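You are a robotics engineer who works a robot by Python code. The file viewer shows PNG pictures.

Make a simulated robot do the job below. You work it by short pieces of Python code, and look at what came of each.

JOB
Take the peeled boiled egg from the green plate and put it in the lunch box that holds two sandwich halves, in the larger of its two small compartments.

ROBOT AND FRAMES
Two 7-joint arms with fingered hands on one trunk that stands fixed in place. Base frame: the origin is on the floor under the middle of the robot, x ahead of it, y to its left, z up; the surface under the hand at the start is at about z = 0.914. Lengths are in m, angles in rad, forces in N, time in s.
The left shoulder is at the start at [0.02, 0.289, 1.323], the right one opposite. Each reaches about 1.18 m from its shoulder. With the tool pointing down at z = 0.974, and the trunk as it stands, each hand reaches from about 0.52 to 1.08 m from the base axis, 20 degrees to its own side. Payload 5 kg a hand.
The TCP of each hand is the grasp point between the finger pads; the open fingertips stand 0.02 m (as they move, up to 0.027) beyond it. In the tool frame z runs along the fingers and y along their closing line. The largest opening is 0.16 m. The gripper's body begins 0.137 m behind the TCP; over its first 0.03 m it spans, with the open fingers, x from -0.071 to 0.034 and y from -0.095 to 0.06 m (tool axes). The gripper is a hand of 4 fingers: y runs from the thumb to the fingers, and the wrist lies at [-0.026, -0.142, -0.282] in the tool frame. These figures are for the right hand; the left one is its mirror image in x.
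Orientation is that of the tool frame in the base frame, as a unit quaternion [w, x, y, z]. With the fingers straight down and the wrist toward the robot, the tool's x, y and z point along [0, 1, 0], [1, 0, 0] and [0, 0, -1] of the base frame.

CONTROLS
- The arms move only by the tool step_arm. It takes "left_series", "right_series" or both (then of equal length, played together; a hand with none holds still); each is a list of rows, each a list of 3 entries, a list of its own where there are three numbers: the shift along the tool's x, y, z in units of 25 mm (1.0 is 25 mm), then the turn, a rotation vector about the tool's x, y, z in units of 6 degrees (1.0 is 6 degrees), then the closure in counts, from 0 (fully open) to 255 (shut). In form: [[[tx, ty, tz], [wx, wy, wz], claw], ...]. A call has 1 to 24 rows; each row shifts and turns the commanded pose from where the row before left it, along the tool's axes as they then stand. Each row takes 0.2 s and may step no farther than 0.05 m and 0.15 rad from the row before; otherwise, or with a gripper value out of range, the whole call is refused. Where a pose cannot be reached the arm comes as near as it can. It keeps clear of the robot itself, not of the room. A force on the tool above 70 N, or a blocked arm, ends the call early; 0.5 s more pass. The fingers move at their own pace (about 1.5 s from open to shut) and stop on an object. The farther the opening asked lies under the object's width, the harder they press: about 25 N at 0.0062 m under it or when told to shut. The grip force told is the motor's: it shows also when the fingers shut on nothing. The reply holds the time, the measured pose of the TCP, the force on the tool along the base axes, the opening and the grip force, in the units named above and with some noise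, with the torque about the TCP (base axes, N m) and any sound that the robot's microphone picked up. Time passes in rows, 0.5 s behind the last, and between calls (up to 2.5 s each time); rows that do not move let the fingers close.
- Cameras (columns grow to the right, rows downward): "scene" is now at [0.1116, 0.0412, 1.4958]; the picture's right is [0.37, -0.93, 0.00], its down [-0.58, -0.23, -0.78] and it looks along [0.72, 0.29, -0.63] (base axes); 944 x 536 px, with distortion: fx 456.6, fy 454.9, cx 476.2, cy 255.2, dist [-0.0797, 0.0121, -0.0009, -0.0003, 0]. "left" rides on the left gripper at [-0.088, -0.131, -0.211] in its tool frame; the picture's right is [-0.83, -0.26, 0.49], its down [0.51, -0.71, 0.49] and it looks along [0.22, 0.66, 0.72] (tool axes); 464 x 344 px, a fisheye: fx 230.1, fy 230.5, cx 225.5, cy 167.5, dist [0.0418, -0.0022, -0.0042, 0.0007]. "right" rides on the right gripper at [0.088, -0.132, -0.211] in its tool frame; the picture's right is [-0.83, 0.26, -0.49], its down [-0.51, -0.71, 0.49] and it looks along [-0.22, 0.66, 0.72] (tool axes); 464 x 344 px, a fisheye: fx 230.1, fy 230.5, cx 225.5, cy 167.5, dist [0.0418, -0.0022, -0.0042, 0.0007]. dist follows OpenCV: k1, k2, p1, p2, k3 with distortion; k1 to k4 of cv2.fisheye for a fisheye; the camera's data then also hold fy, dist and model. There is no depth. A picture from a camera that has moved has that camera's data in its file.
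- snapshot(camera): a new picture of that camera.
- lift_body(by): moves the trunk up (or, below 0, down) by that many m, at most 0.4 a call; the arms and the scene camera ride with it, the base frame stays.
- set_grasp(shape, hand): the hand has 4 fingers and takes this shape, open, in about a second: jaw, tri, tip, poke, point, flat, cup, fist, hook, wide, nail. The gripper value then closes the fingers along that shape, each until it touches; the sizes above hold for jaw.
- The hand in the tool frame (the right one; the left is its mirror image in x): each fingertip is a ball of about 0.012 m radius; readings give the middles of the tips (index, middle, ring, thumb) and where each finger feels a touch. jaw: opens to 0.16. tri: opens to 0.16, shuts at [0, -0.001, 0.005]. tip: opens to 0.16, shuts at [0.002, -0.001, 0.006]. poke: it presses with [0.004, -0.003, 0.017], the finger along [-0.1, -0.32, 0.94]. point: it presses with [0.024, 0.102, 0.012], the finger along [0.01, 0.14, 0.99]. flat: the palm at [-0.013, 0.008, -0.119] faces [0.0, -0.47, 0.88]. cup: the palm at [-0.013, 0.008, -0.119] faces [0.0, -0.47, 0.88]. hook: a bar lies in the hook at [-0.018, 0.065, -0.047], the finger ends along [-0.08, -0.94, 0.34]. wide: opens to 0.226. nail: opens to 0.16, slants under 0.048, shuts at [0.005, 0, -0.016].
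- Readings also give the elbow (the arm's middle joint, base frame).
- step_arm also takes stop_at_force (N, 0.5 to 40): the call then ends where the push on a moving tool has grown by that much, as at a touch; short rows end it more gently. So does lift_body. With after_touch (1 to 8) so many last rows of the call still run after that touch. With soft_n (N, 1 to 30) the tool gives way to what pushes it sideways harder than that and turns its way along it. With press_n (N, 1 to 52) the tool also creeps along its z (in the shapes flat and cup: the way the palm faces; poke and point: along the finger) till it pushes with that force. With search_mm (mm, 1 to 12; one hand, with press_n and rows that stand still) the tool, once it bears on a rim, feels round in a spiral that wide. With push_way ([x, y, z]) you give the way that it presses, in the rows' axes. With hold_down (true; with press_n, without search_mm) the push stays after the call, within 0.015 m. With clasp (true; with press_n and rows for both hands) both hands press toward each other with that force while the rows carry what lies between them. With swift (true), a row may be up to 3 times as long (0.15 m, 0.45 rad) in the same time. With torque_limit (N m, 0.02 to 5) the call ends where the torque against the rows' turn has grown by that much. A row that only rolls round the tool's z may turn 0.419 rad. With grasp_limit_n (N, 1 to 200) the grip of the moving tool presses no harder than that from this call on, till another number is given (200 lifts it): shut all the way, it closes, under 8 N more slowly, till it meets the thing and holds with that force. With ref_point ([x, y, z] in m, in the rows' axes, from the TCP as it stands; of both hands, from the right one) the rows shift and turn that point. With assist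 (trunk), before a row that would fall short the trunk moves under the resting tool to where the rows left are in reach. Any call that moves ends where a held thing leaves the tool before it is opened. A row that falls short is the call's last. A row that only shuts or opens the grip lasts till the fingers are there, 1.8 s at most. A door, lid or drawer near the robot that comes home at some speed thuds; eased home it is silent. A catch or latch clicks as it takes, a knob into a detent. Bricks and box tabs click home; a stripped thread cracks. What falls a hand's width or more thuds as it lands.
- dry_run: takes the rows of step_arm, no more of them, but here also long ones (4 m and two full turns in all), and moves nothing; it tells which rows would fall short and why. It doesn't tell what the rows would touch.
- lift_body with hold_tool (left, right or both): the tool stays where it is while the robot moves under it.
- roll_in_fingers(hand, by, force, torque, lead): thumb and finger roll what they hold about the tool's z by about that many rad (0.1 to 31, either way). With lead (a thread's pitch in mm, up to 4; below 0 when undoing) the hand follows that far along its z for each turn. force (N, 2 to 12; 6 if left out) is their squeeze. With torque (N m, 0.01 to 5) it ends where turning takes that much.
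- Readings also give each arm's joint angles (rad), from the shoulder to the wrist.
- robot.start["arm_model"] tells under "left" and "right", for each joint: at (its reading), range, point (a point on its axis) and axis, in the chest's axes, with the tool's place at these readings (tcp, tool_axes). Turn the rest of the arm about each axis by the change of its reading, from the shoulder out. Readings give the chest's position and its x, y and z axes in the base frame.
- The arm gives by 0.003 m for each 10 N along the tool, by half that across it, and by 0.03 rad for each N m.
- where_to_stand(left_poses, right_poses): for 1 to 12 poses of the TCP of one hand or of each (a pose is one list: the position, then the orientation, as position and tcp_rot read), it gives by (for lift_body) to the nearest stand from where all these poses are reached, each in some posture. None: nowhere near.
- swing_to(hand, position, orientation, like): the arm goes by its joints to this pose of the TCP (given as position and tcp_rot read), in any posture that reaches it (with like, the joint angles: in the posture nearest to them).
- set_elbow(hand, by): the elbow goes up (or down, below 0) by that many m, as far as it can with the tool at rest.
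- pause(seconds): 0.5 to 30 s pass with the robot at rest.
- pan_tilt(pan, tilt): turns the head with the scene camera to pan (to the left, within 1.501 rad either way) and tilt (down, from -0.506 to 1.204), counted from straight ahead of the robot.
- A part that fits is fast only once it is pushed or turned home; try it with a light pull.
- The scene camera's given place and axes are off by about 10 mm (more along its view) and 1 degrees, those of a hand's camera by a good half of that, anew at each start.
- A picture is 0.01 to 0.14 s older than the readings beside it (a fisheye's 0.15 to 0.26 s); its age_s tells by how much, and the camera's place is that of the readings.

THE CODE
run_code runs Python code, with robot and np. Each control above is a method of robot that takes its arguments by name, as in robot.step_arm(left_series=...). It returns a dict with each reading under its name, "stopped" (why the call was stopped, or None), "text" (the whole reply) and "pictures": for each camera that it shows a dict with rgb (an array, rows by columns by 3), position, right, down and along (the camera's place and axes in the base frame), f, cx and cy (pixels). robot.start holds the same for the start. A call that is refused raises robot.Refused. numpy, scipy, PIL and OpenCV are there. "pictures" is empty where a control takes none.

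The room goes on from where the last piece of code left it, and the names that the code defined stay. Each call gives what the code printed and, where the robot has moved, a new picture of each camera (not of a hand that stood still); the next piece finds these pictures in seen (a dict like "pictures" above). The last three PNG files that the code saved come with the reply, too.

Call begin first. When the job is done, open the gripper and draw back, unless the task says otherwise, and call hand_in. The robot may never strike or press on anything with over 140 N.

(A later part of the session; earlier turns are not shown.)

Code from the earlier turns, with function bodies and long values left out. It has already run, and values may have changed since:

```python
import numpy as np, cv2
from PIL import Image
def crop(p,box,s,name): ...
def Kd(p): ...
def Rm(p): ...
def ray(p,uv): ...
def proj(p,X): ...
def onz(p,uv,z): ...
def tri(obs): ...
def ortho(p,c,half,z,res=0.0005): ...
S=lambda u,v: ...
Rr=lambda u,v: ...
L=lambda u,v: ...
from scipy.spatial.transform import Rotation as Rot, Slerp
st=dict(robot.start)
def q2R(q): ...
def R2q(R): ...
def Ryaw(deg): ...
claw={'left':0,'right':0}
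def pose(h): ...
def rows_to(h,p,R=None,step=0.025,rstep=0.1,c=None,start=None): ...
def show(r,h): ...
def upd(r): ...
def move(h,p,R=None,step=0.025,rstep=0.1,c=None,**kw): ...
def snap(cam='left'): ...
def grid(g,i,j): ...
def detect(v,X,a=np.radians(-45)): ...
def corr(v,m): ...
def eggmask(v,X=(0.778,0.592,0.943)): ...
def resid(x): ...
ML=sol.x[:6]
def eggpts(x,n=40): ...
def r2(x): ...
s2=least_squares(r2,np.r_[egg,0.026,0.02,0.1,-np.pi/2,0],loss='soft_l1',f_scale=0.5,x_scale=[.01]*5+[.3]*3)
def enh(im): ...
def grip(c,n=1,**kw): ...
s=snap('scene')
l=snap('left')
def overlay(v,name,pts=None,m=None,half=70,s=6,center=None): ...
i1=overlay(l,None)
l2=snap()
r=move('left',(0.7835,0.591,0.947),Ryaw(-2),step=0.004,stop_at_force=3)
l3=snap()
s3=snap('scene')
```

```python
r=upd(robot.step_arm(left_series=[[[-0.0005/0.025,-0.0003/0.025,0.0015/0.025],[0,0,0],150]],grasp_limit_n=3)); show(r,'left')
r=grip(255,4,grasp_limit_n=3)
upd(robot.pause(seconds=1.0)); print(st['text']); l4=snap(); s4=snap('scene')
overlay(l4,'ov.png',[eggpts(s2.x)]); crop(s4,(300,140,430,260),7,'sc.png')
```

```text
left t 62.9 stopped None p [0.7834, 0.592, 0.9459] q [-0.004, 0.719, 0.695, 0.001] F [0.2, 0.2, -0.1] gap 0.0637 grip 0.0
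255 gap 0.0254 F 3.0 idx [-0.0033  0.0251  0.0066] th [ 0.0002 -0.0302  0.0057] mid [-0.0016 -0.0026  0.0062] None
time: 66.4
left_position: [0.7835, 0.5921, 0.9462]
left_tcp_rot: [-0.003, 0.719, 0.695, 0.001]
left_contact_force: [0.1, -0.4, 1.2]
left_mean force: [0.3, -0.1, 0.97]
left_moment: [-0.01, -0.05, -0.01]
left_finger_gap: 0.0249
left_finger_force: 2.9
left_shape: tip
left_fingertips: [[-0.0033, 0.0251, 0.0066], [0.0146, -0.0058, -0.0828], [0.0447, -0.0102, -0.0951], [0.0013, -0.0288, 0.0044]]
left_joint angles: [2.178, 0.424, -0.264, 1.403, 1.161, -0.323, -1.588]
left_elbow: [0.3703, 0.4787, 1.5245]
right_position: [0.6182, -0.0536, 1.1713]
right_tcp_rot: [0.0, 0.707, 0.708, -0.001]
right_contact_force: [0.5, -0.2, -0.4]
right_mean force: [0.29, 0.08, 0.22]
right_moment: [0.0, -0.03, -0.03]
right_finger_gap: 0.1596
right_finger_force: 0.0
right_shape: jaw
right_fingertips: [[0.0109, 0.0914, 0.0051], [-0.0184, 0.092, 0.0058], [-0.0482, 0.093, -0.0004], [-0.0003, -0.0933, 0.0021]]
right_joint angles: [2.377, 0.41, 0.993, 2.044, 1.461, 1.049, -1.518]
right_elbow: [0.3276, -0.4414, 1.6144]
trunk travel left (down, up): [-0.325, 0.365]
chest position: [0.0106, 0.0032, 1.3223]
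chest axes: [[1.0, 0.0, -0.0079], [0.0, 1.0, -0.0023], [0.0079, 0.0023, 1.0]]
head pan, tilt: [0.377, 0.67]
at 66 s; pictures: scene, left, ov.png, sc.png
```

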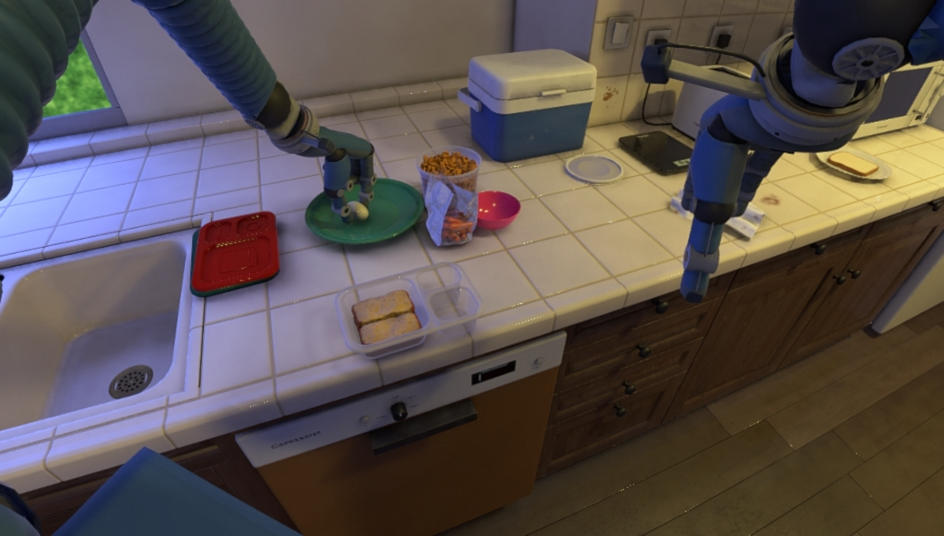

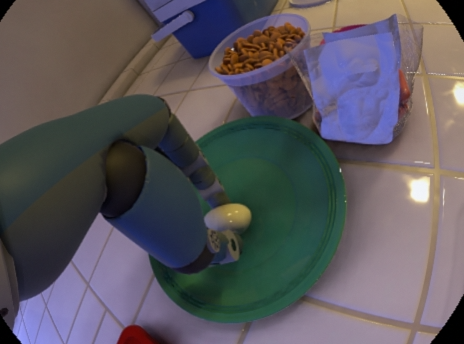

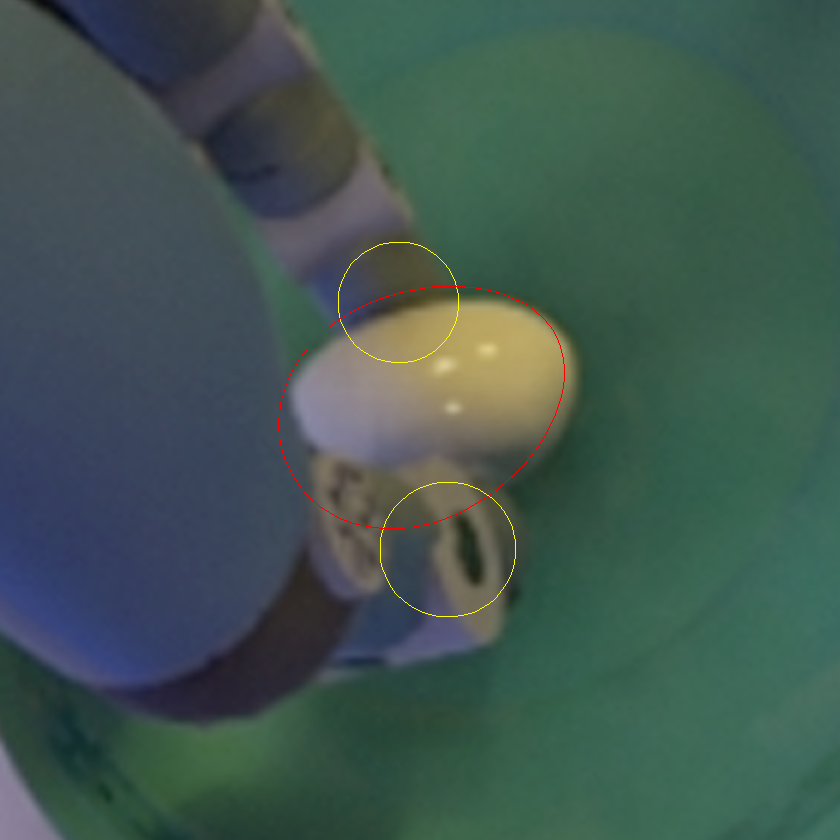

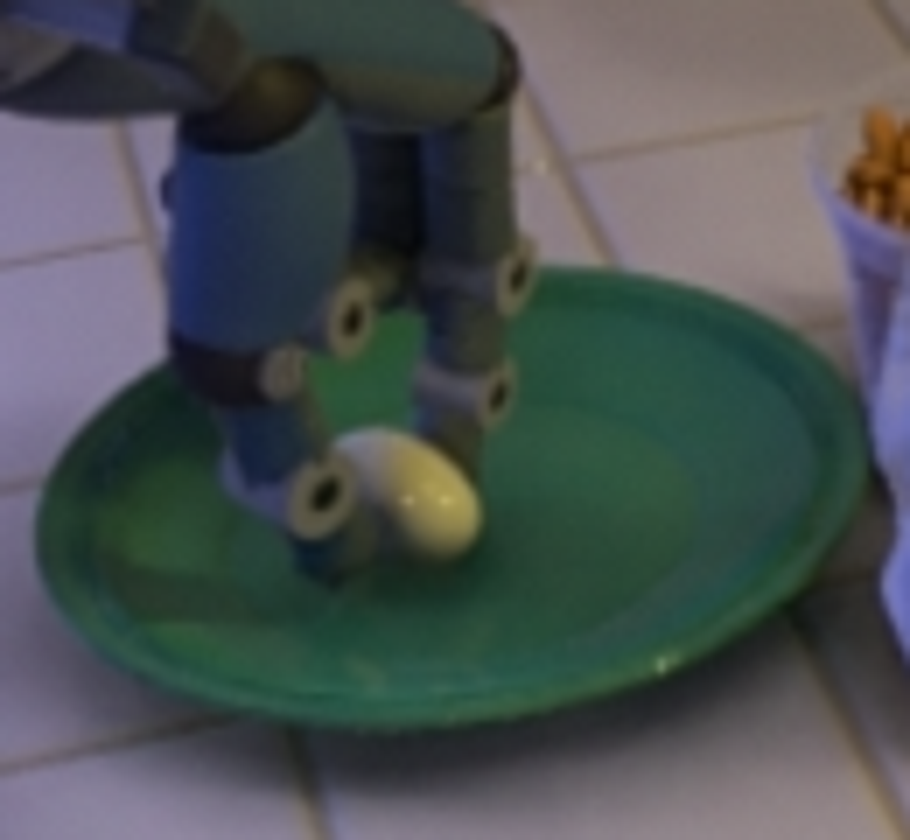

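```python
r=grip(202,3,grasp_limit_n=2)
upd(robot.pause(seconds=1.0)); print(st['text']); l5=snap(); s5=snap('scene')
overlay(l5,'ov.png',[eggpts(s2.x)]); crop(s5,(300,140,430,260),7,'sc.png')
```

```text
202 gap 0.0354 F 2.3 idx [-0.002   0.0305  0.0065] th [-0.0004 -0.0306  0.0044] mid [-0.0012 -0.      0.0054] None
time: 69.0
left_position: [0.7833, 0.5917, 0.9458]
left_tcp_rot: [-0.003, 0.719, 0.695, 0.001]
left_contact_force: [0.6, 0.9, 0.0]
left_mean force: [-0.06, 0.07, 0.37]
left_moment: [0.02, 0.0, 0.0]
left_finger_gap: 0.0318
left_finger_force: 0.7
left_shape: tip
left_fingertips: [[-0.0019, 0.0289, 0.0066], [0.0154, -0.0057, -0.0784], [0.0443, -0.011, -0.0911], [-0.0001, -0.03, 0.0047]]
left_joint angles: [2.178, 0.424, -0.264, 1.405, 1.161, -0.321, -1.59]
left_elbow: [0.3703, 0.4787, 1.5245]
right_position: [0.6182, -0.0537, 1.1713]
right_tcp_rot: [0.0, 0.707, 0.708, -0.001]
right_contact_force: [-0.6, 0.2, -0.1]
right_mean force: [0.08, -0.03, -0.2]
right_moment: [-0.03, 0.01, -0.02]
right_finger_gap: 0.1596
right_finger_force: 0.1
right_shape: jaw
right_fingertips: [[0.0109, 0.0914, 0.0051], [-0.0184, 0.092, 0.0058], [-0.0482, 0.093, -0.0004], [-0.0003, -0.0933, 0.0021]]
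right_joint angles: [2.377, 0.41, 0.993, 2.044, 1.461, 1.049, -1.518]
right_elbow: [0.3236, -0.4403, 1.6159]
trunk travel left (down, up): [-0.325, 0.365]
chest position: [0.0106, 0.0032, 1.3223]
chest axes: [[1.0, 0.0, -0.0079], [0.0, 1.0, -0.0024], [0.0079, 0.0024, 1.0]]
head pan, tilt: [0.377, 0.67]
at 69 s; pictures: scene, left, ov.png, sc.png
```

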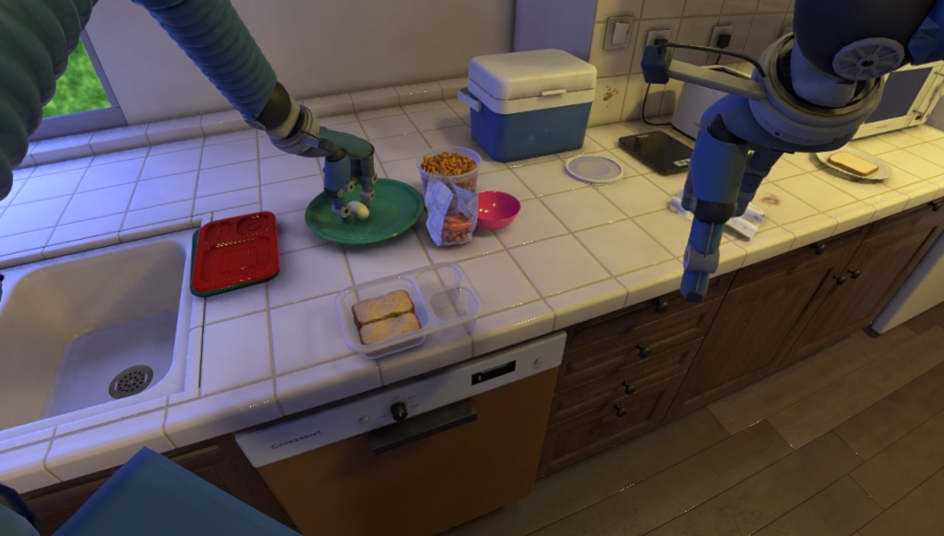

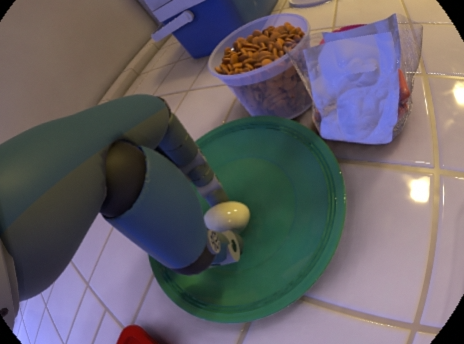

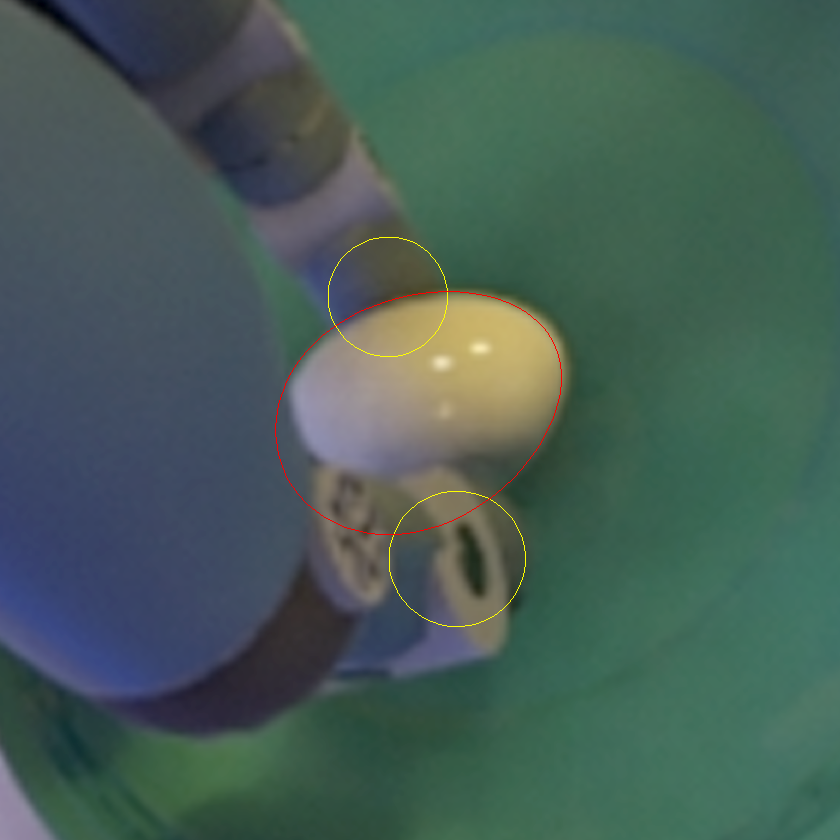

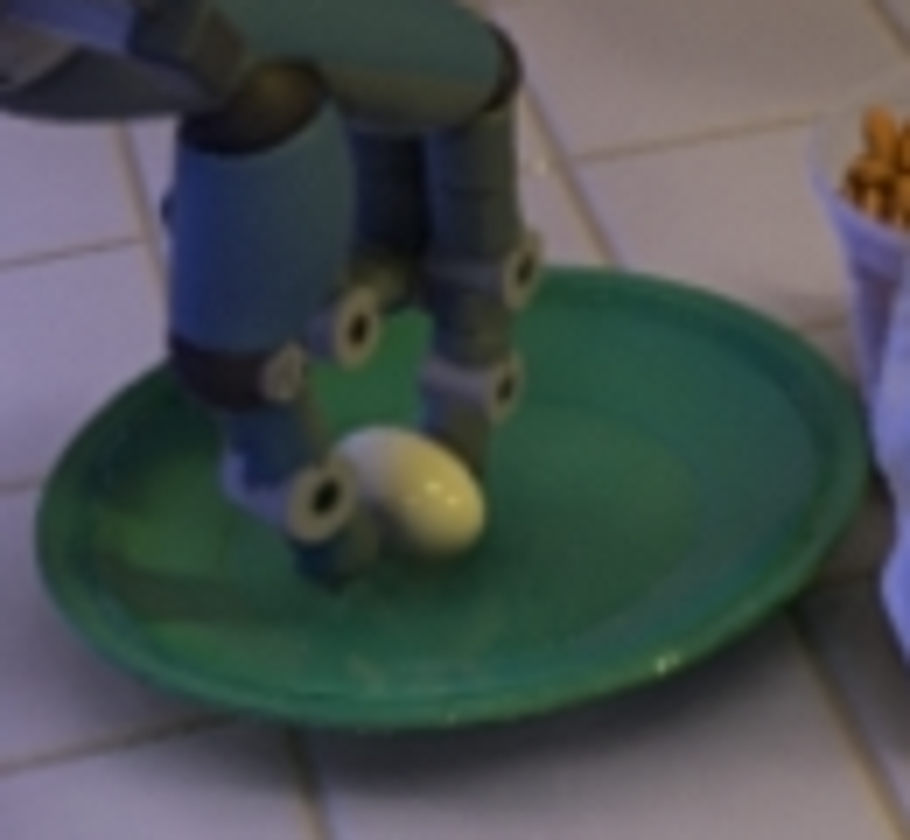

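```python
r=upd(robot.step_arm(left_series=[[[0,0,-0.003/0.025],[0,0,0],202]]*4)); show(r,'left')
upd(robot.pause(seconds=2.0)); print(st['text'][:700]); l6=snap(); s6=snap('scene')
def held(v,ref):
    Q=ref['tR'].inv().apply(eggpts(s2.x)-ref['tp']); return v['tp']+v['tR'].apply(Q)
overlay(l6,'ov.png',[held(l6,l5)]); crop(s6,(300,140,430,260),7,'sc.png')
```

```text
left t 70.3 stopped None p [0.7825, 0.5908, 0.9578] q [-0.003, 0.719, 0.695, 0.001] F [0.6, 0.0, -0.1] gap 0.0322 grip 0.0
time: 72.3
left_position: [0.7825, 0.5909, 0.9577]
left_tcp_rot: [-0.003, 0.719, 0.695, 0.001]
left_contact_force: [-0.1, 0.8, -1.1]
left_mean force: [0.04, 0.01, -0.31]
left_moment: [0.04, 0.0, -0.02]
left_finger_gap: 0.0322
left_finger_force: 0.7
left_shape: tip
left_fingertips: [[-0.0024, 0.03, 0.0073], [0.0148, -0.0052, -0.0758], [0.0445, -0.0113, -0.0893], [-0.0001, -0.03, 0.0047]]
left_joint angles: [2.196, 0.412, -0.281, 1.412, 1.148, -0.333, -1.567]
left_elbow: [0.3693, 0.4786, 1.5338]
right_position: [0.6182, -0.0536, 1.1713]
right_tcp_rot: [0.0, 0.707, 0.708, -0.001]
right_contact_force: [0.0, -0.6, 0.7]
right_mean force: [-0.12, 0.04, 0.09]
right_moment: [-0.02, 0.01, 0.0]
right_f
at 72 s; pictures: scene, left, ov.png, sc.png
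```

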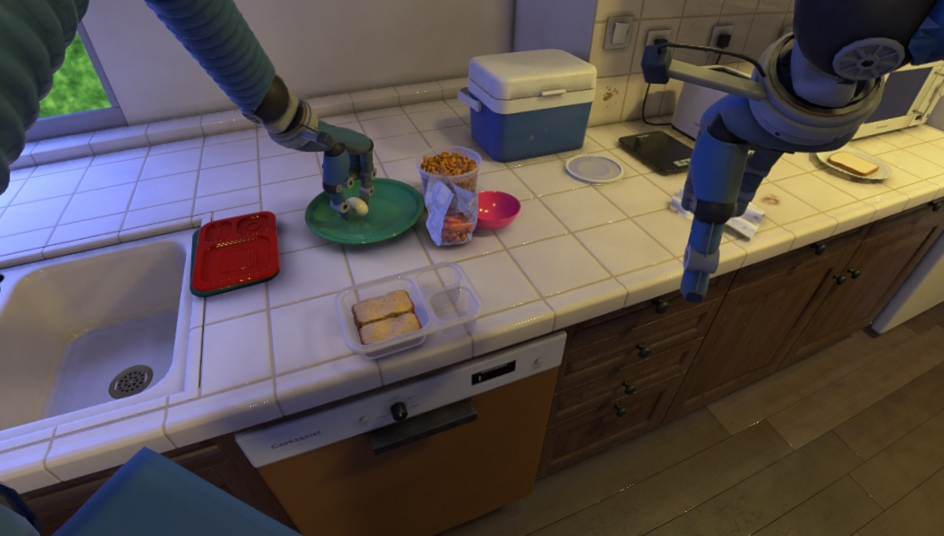

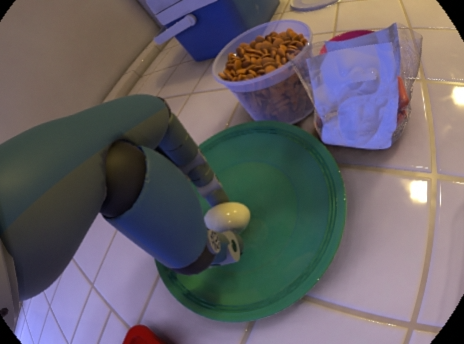

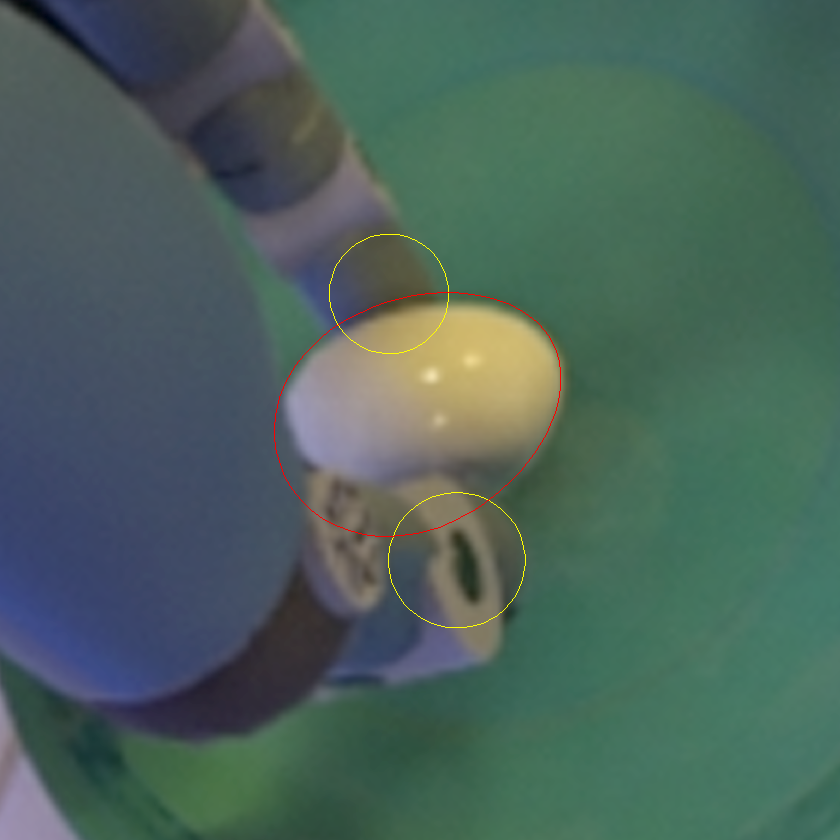

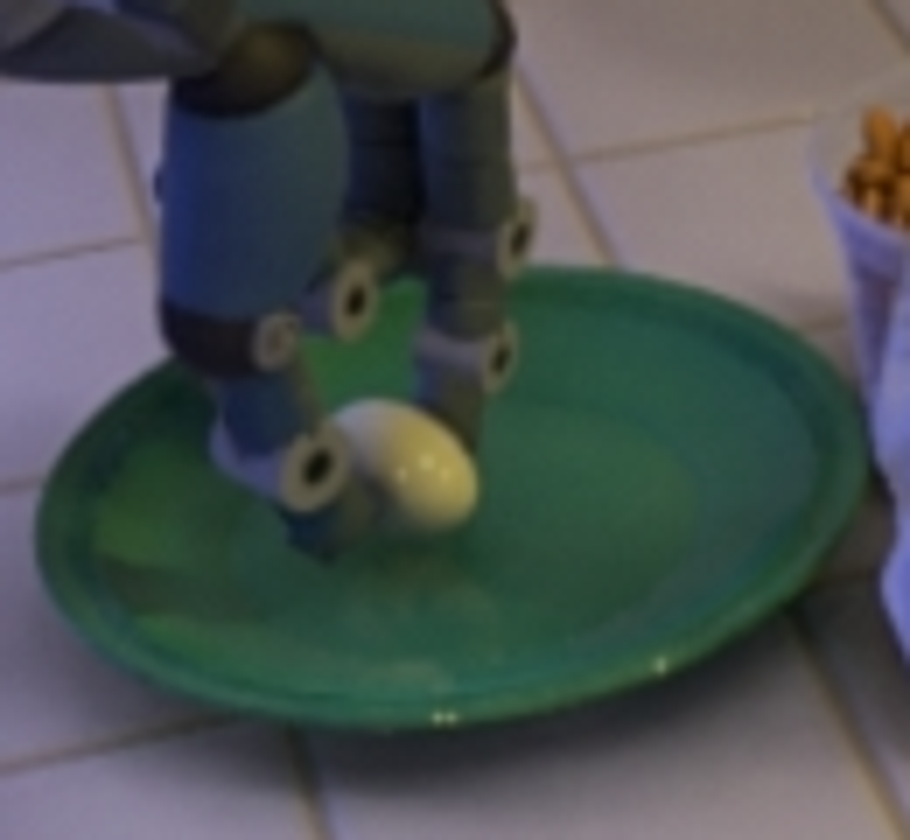

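```python
upd(robot.pause(seconds=3.0)); l7=snap()
move('left',(0.7825,0.591,0.995),Ryaw(-2),step=0.005)
upd(robot.pause(seconds=1.0)); l8=snap(); print(st['left_mean force'],st['left_finger_gap'],st['left_fingertips'])
def z6(v): return np.array(Image.fromarray(v['rgb']).crop((185,170,275,270)).resize((540,600),Image.BICUBIC))
Image.fromarray(np.hstack([z6(v) for v in (l6,l7,l8)])).save('ov.png')
```

```text
left t 77.2 stopped None p [0.7833, 0.5924, 0.9947] q [0.001, 0.72, 0.694, -0.002] F [0.3, 0.5, -1.1] gap 0.0322 grip 0.7
[0.22, -0.05, -0.66] 0.0322 [[-0.0024, 0.03, 0.0073], [0.0148, -0.0052, -0.0758], [0.0445, -0.0113, -0.0893], [-0.0001, -0.03, 0.0047]]
at 78 s; pictures: scene, left, ov.png
```

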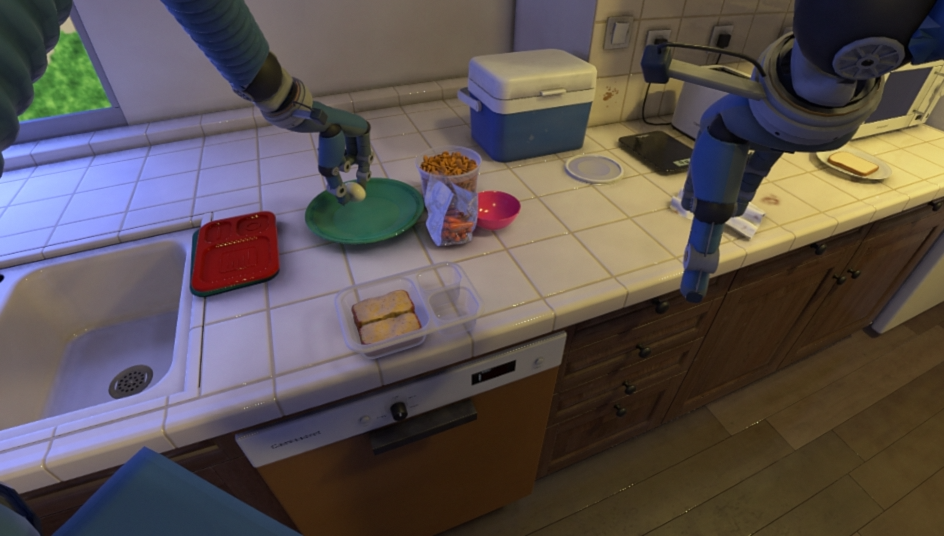

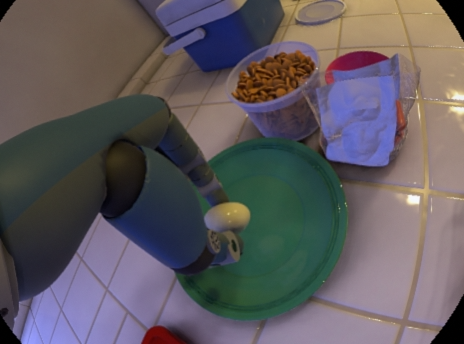

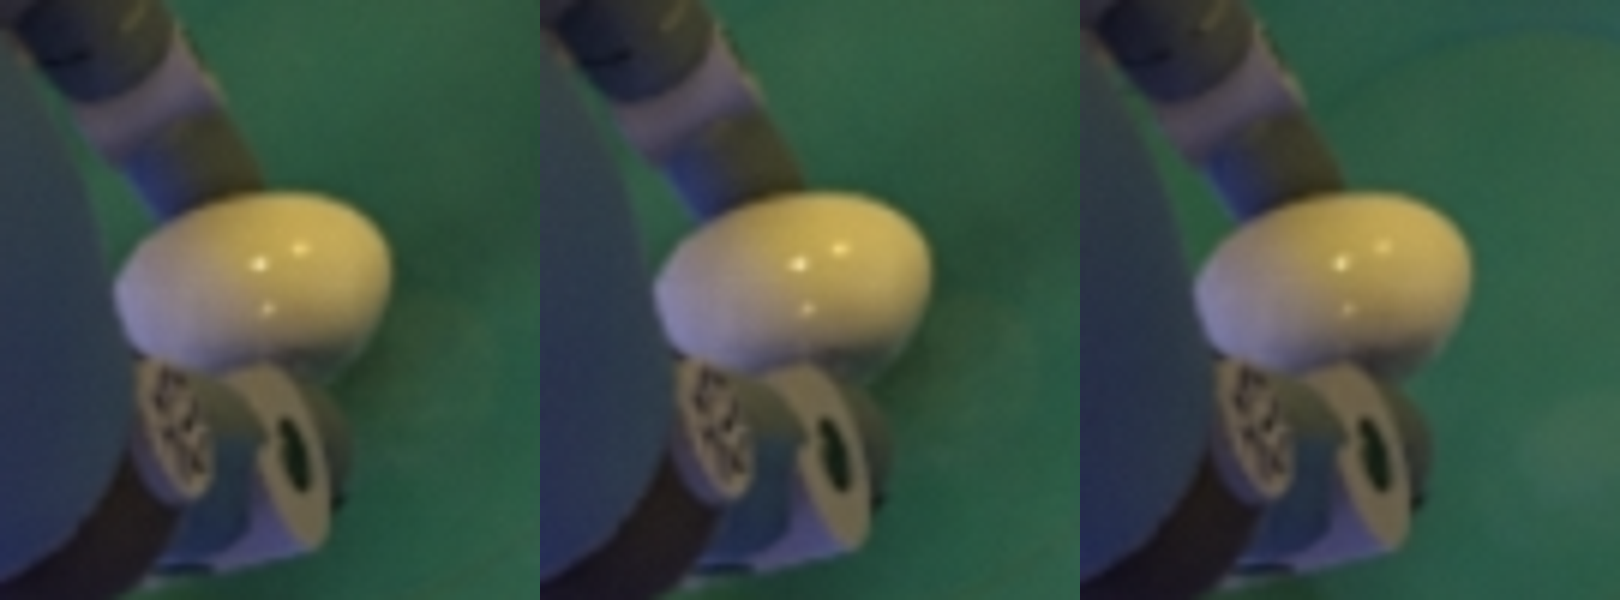

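```python
r=move('left',(0.63,0.48,1.005),Ryaw(-2),step=0.009)
l9=snap()
if not r['stopped']:
    r=move('left',(0.588,0.264,1.012),Ryaw(-2),step=0.0095)
upd(robot.pause(seconds=1.0)); l10=snap(); s10=snap('scene'); print(st['left_mean force'],st['left_finger_gap'],st['left_fingertips'],st['left_joint angles'])
def rim(c=(0.588,0.264),z=0.964,a=0.0355,b=0.0355,r=0.018,ang=-47):
    t=np.linspace(0,2*np.pi,80); x=np.sign(np.cos(t))*(a-r)+r*np.cos(t); y=np.sign(np.sin(t))*(b-r)+r*np.sin(t)
    return Rot.from_euler('z',ang,degrees=True).apply(np.c_[x,y,0*x])+[c[0],c[1],z]
overlay(l10,'ov.png',[rim()],half=80); crop(s10,(380,210,510,350),7,'sc.png')
```

```text
left t 83.1 stopped None p [0.6305, 0.4794, 1.0064] q [0.004, 0.72, 0.694, 0.001] F [-1.0, -0.8, -1.1] gap 0.0322 grip 0.8
left t 88.4 stopped None p [0.5866, 0.2639, 1.0117] q [-0.001, 0.719, 0.695, -0.003] F [-0.1, -0.9, -0.2] gap 0.0322 grip 1.0
[0.05, 0.05, -0.46] 0.0322 [[-0.0024, 0.03, 0.0073], [0.0148, -0.0052, -0.0758], [0.0445, -0.0113, -0.0893], [-0.0001, -0.03, 0.0047]] [2.426, 0.679, 0.44, 2.297, 0.88, 0.74, -1.346]
at 89 s; pictures: scene, left, ov.png, sc.png
```

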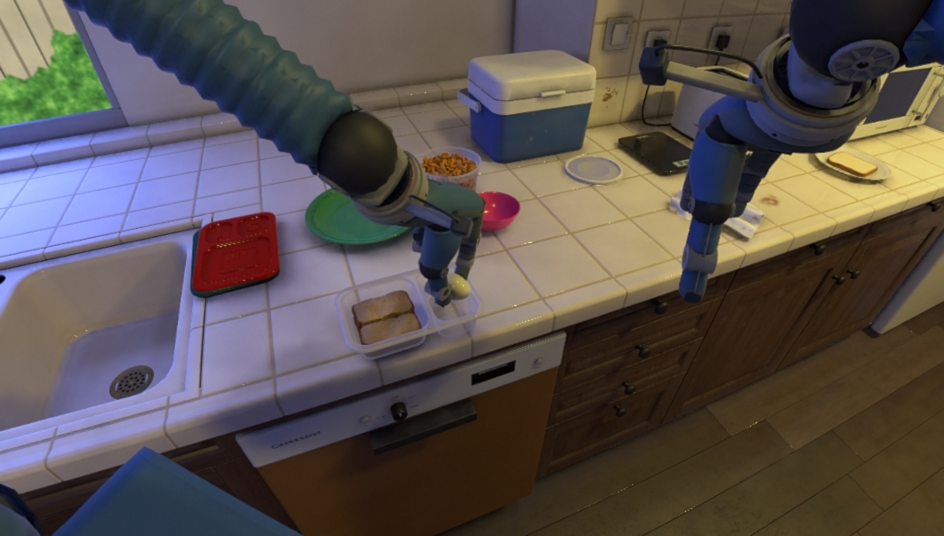

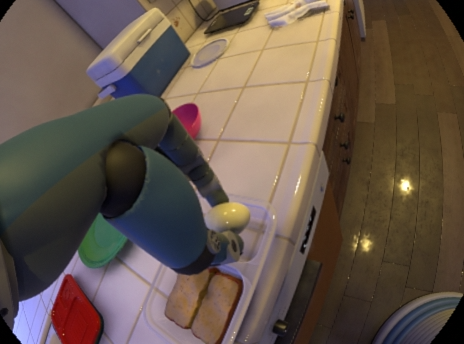

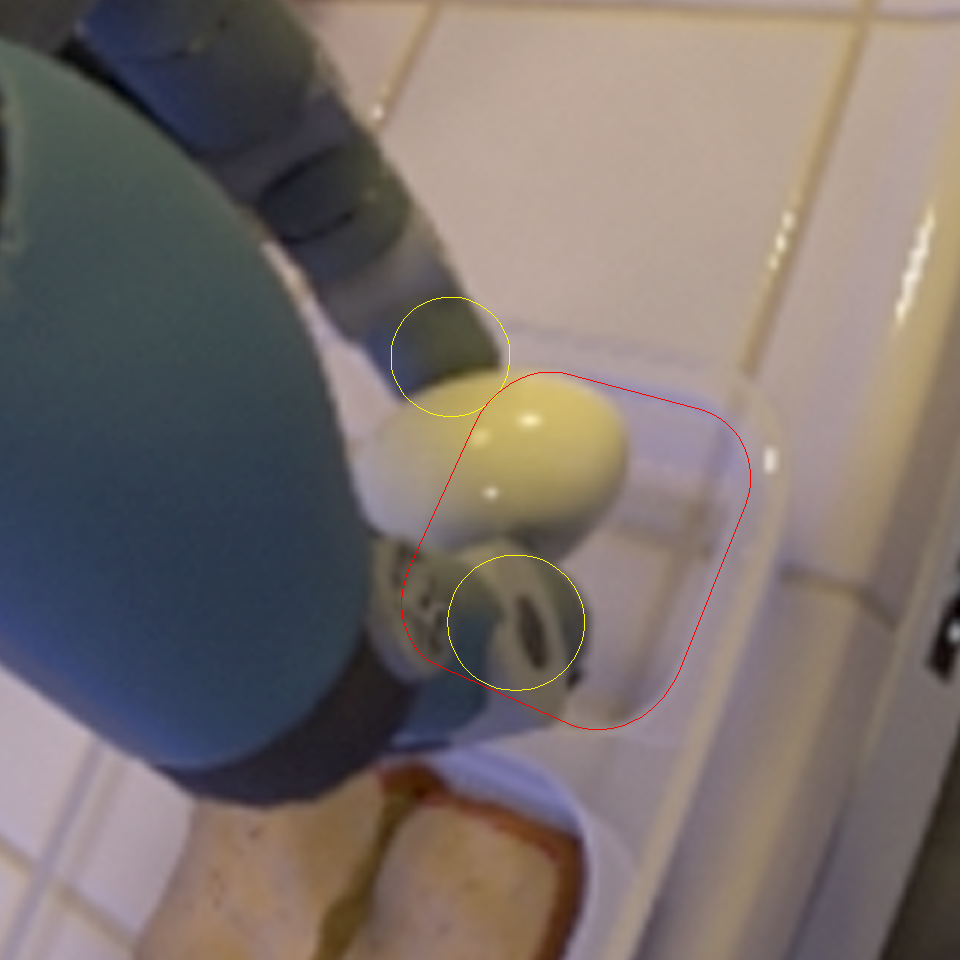

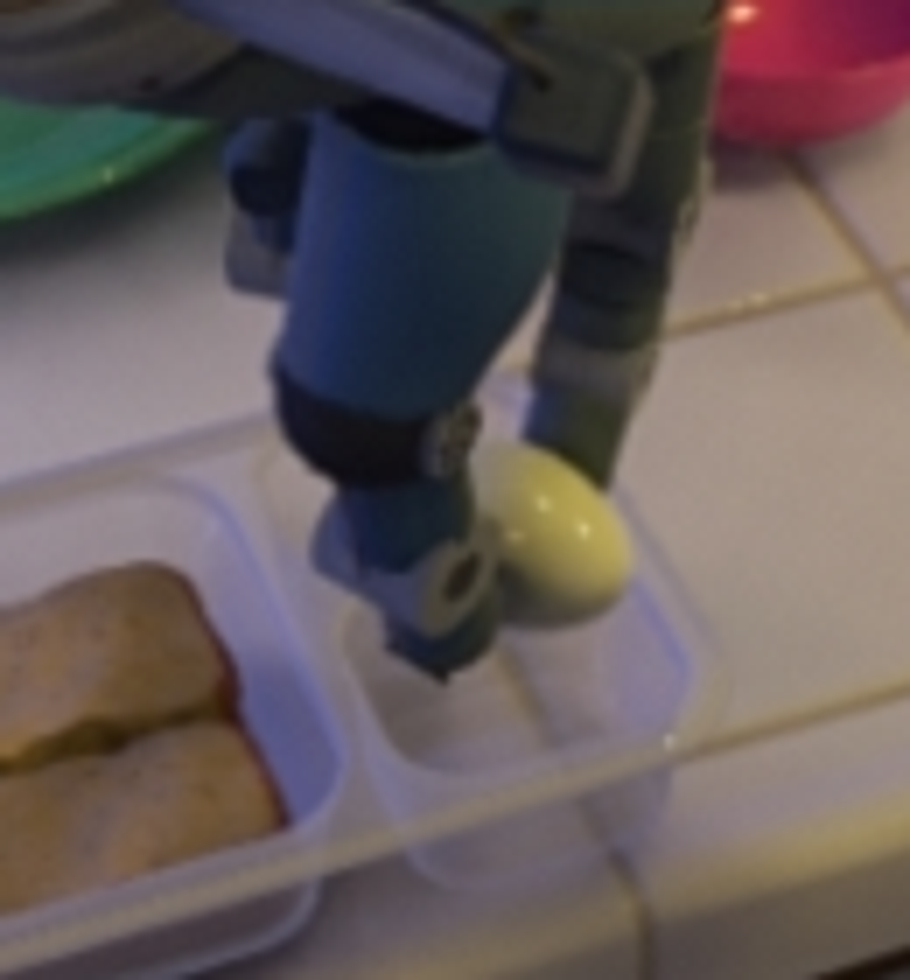

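```python
move('left',(0.5885,0.2645,0.995),Ryaw(-2),step=0.005,stop_at_force=3)
r=move('left',(0.5885,0.2645,0.980),Ryaw(-2),step=0.002,stop_at_force=2)
upd(robot.pause(seconds=1.0)); l11=snap(); s11=snap('scene'); print(st['text'][:650])
overlay(l11,'ov.png',[rim()],half=80); crop(s11,(380,220,510,360),7,'sc.png')
```

```text
left t 90.8 stopped None p [0.5882, 0.2654, 0.9954] q [0.001, 0.721, 0.693, -0.002] F [-0.1, -0.6, -0.1] gap 0.0322 grip 0.9
left t 92.9 stopped None p [0.5872, 0.2645, 0.9793] q [0.002, 0.717, 0.697, -0.004] F [0.4, -0.2, -0.2] gap 0.0322 grip 0.3
time: 93.9
left_position: [0.587, 0.2645, 0.9792]
left_tcp_rot: [0.002, 0.717, 0.697, -0.004]
left_contact_force: [-0.1, -0.4, -0.8]
left_mean force: [-0.06, -0.08, -0.3]
left_moment: [-0.02, 0.0, 0.01]
left_finger_gap: 0.0322
left_finger_force: 0.1
left_shape: tip
left_fingertips: [[-0.0024, 0.03, 0.0073], [0.0148, -0.0052, -0.0758], [0.0445, -0.0113, -0.0893], [-0.0001, -0.03, 0.0047]]
left_joint angles: [2.335, 0.696, 0.457, 2.283, 0.785, 0.766, -1.288]
left_elbow: [0.2944, 0.5633, 1.5447]
right_position: [0.6182, -0.0537, 1.1713]
right_tcp_rot: [0.0, 0.707, 0.708, -0.001]
right_contact_force: [-0.3, 0.3, 0.5]
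right_mean force: [0.16, -0.2
at 94 s; pictures: scene, left, ov.png, sc.png
```

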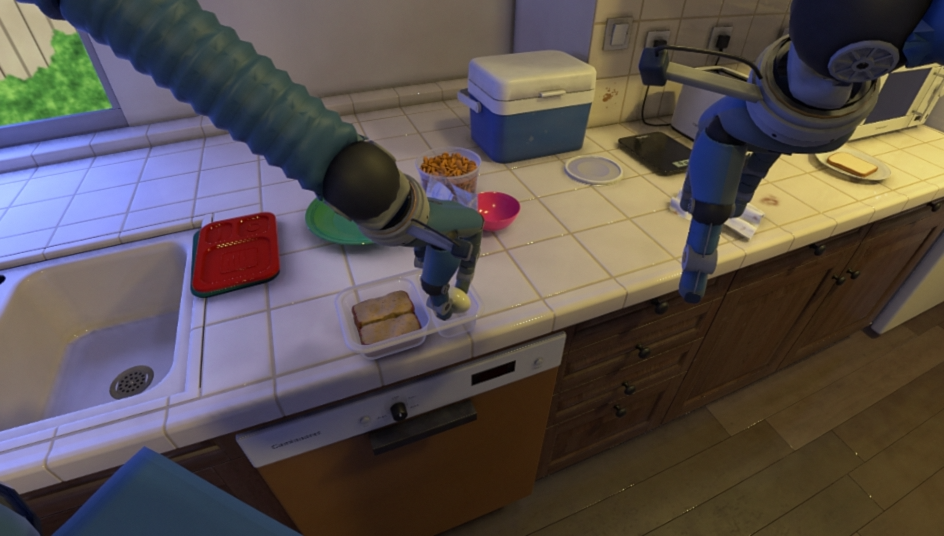

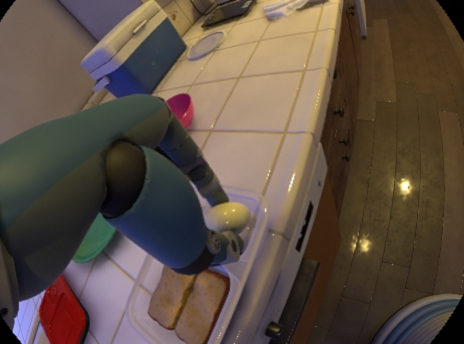

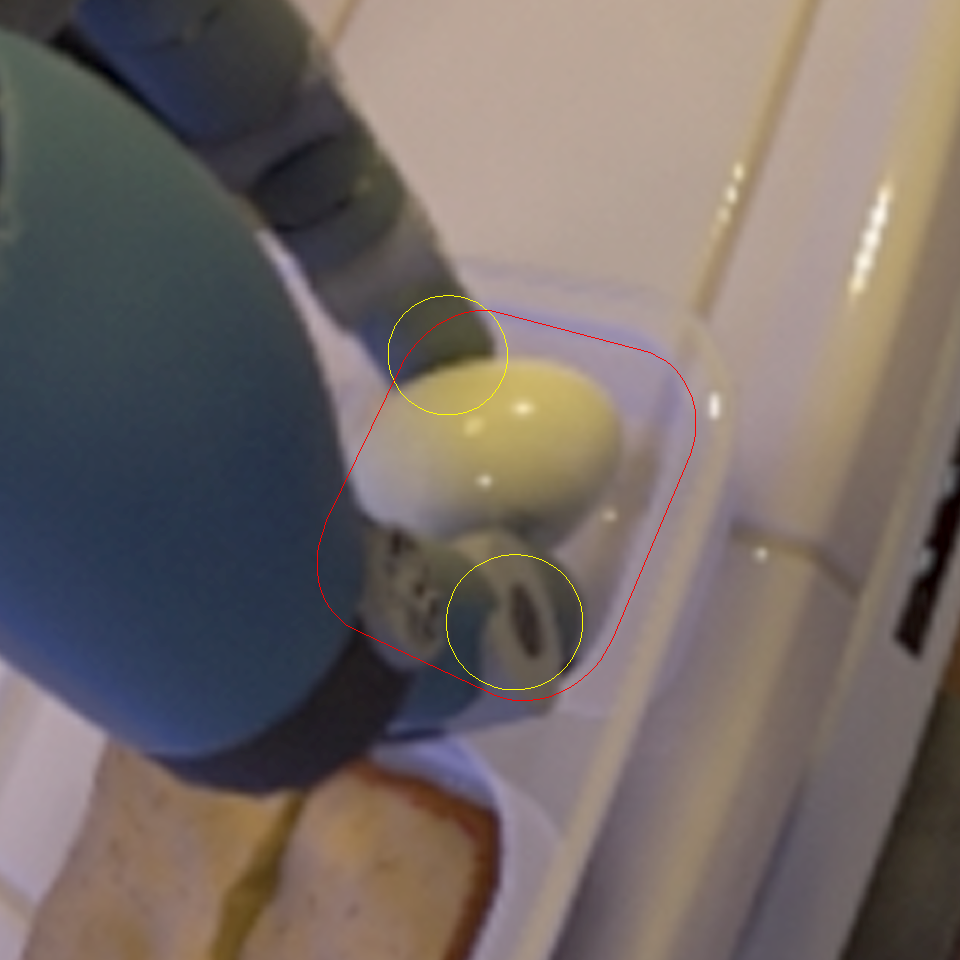

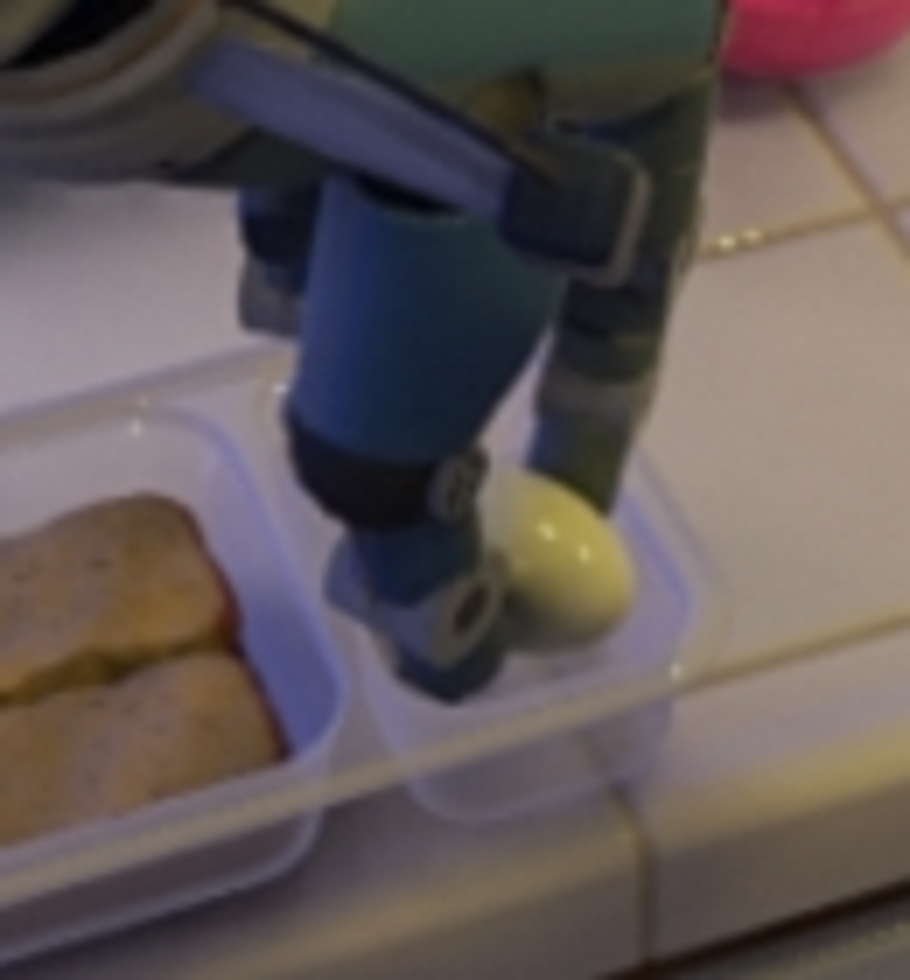

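```python
r=move('left',(0.5895,0.2648,0.9765),Ryaw(-2),step=0.0015,stop_at_force=1.8)
upd(robot.pause(seconds=0.8)); print(st['left_mean force'])
ims=[]
for c in (195,188,181):
    r=grip(c,4); print(r.get('left_mean force'), [x for x in r['text'].split('\n') if 'sound' in x or 'touch' in x or 'hear' in x])
    v=snap(); ims.append(overlay(v,None,[rim()],half=60,s=5))
Image.fromarray(np.hstack(ims)).save('ov.png'); s12=snap('scene'); crop(s12,(380,220,510,360),7,'sc.png')
```

```text
left t 95.5 stopped stopped in row 3 (left hand): the force on the tool changed by as much as was asked; the commanded pose now lies on the row's line, as far along as the tool got p [0.5911, 0.2643, 0.9778] q [-0.002, 0.721, 0.693, 0.002] F [0.6, 0.2, 0.3] gap 0.0322 grip 0.2
[0.0, 0.34, 0.23]
195 gap 0.0362 F 0.1 idx [-0.0015  0.03    0.0067] th [ 0.     -0.0316  0.0048] mid [-0.0008 -0.0008  0.0058] None
[0.19, -0.29, 2.42] ['left_touch: [[-0.0071, 0.0407, 0.0128], -, -, [-0.0058, -0.0435, 0.0127]]']
188 gap 0.0427 F 1.0 idx [-0.0008  0.0318  0.0068] th [ 0.0001 -0.0331  0.0035] mid [-0.0004 -0.0006  0.0052] None
[0.24, 0.06, 6.36] ['left_touch: [[-0.0025, 0.0402, 0.0141], -, -, [-0.0056, -0.043, 0.013]]']
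181 gap 0.0445 F 0.1 idx [-0.001   0.0332  0.0055] th [-0.0002 -0.0348  0.0051] mid [-0.0006 -0.0008  0.0053] None
[0.21, 0.0, 3.38] ['left_touch: [[-0.0064, 0.0406, 0.017], -, -, [-0.0061, -0.0436, 0.0164]]']
at 102 s; pictures: scene, left, ov.png, sc.png
```

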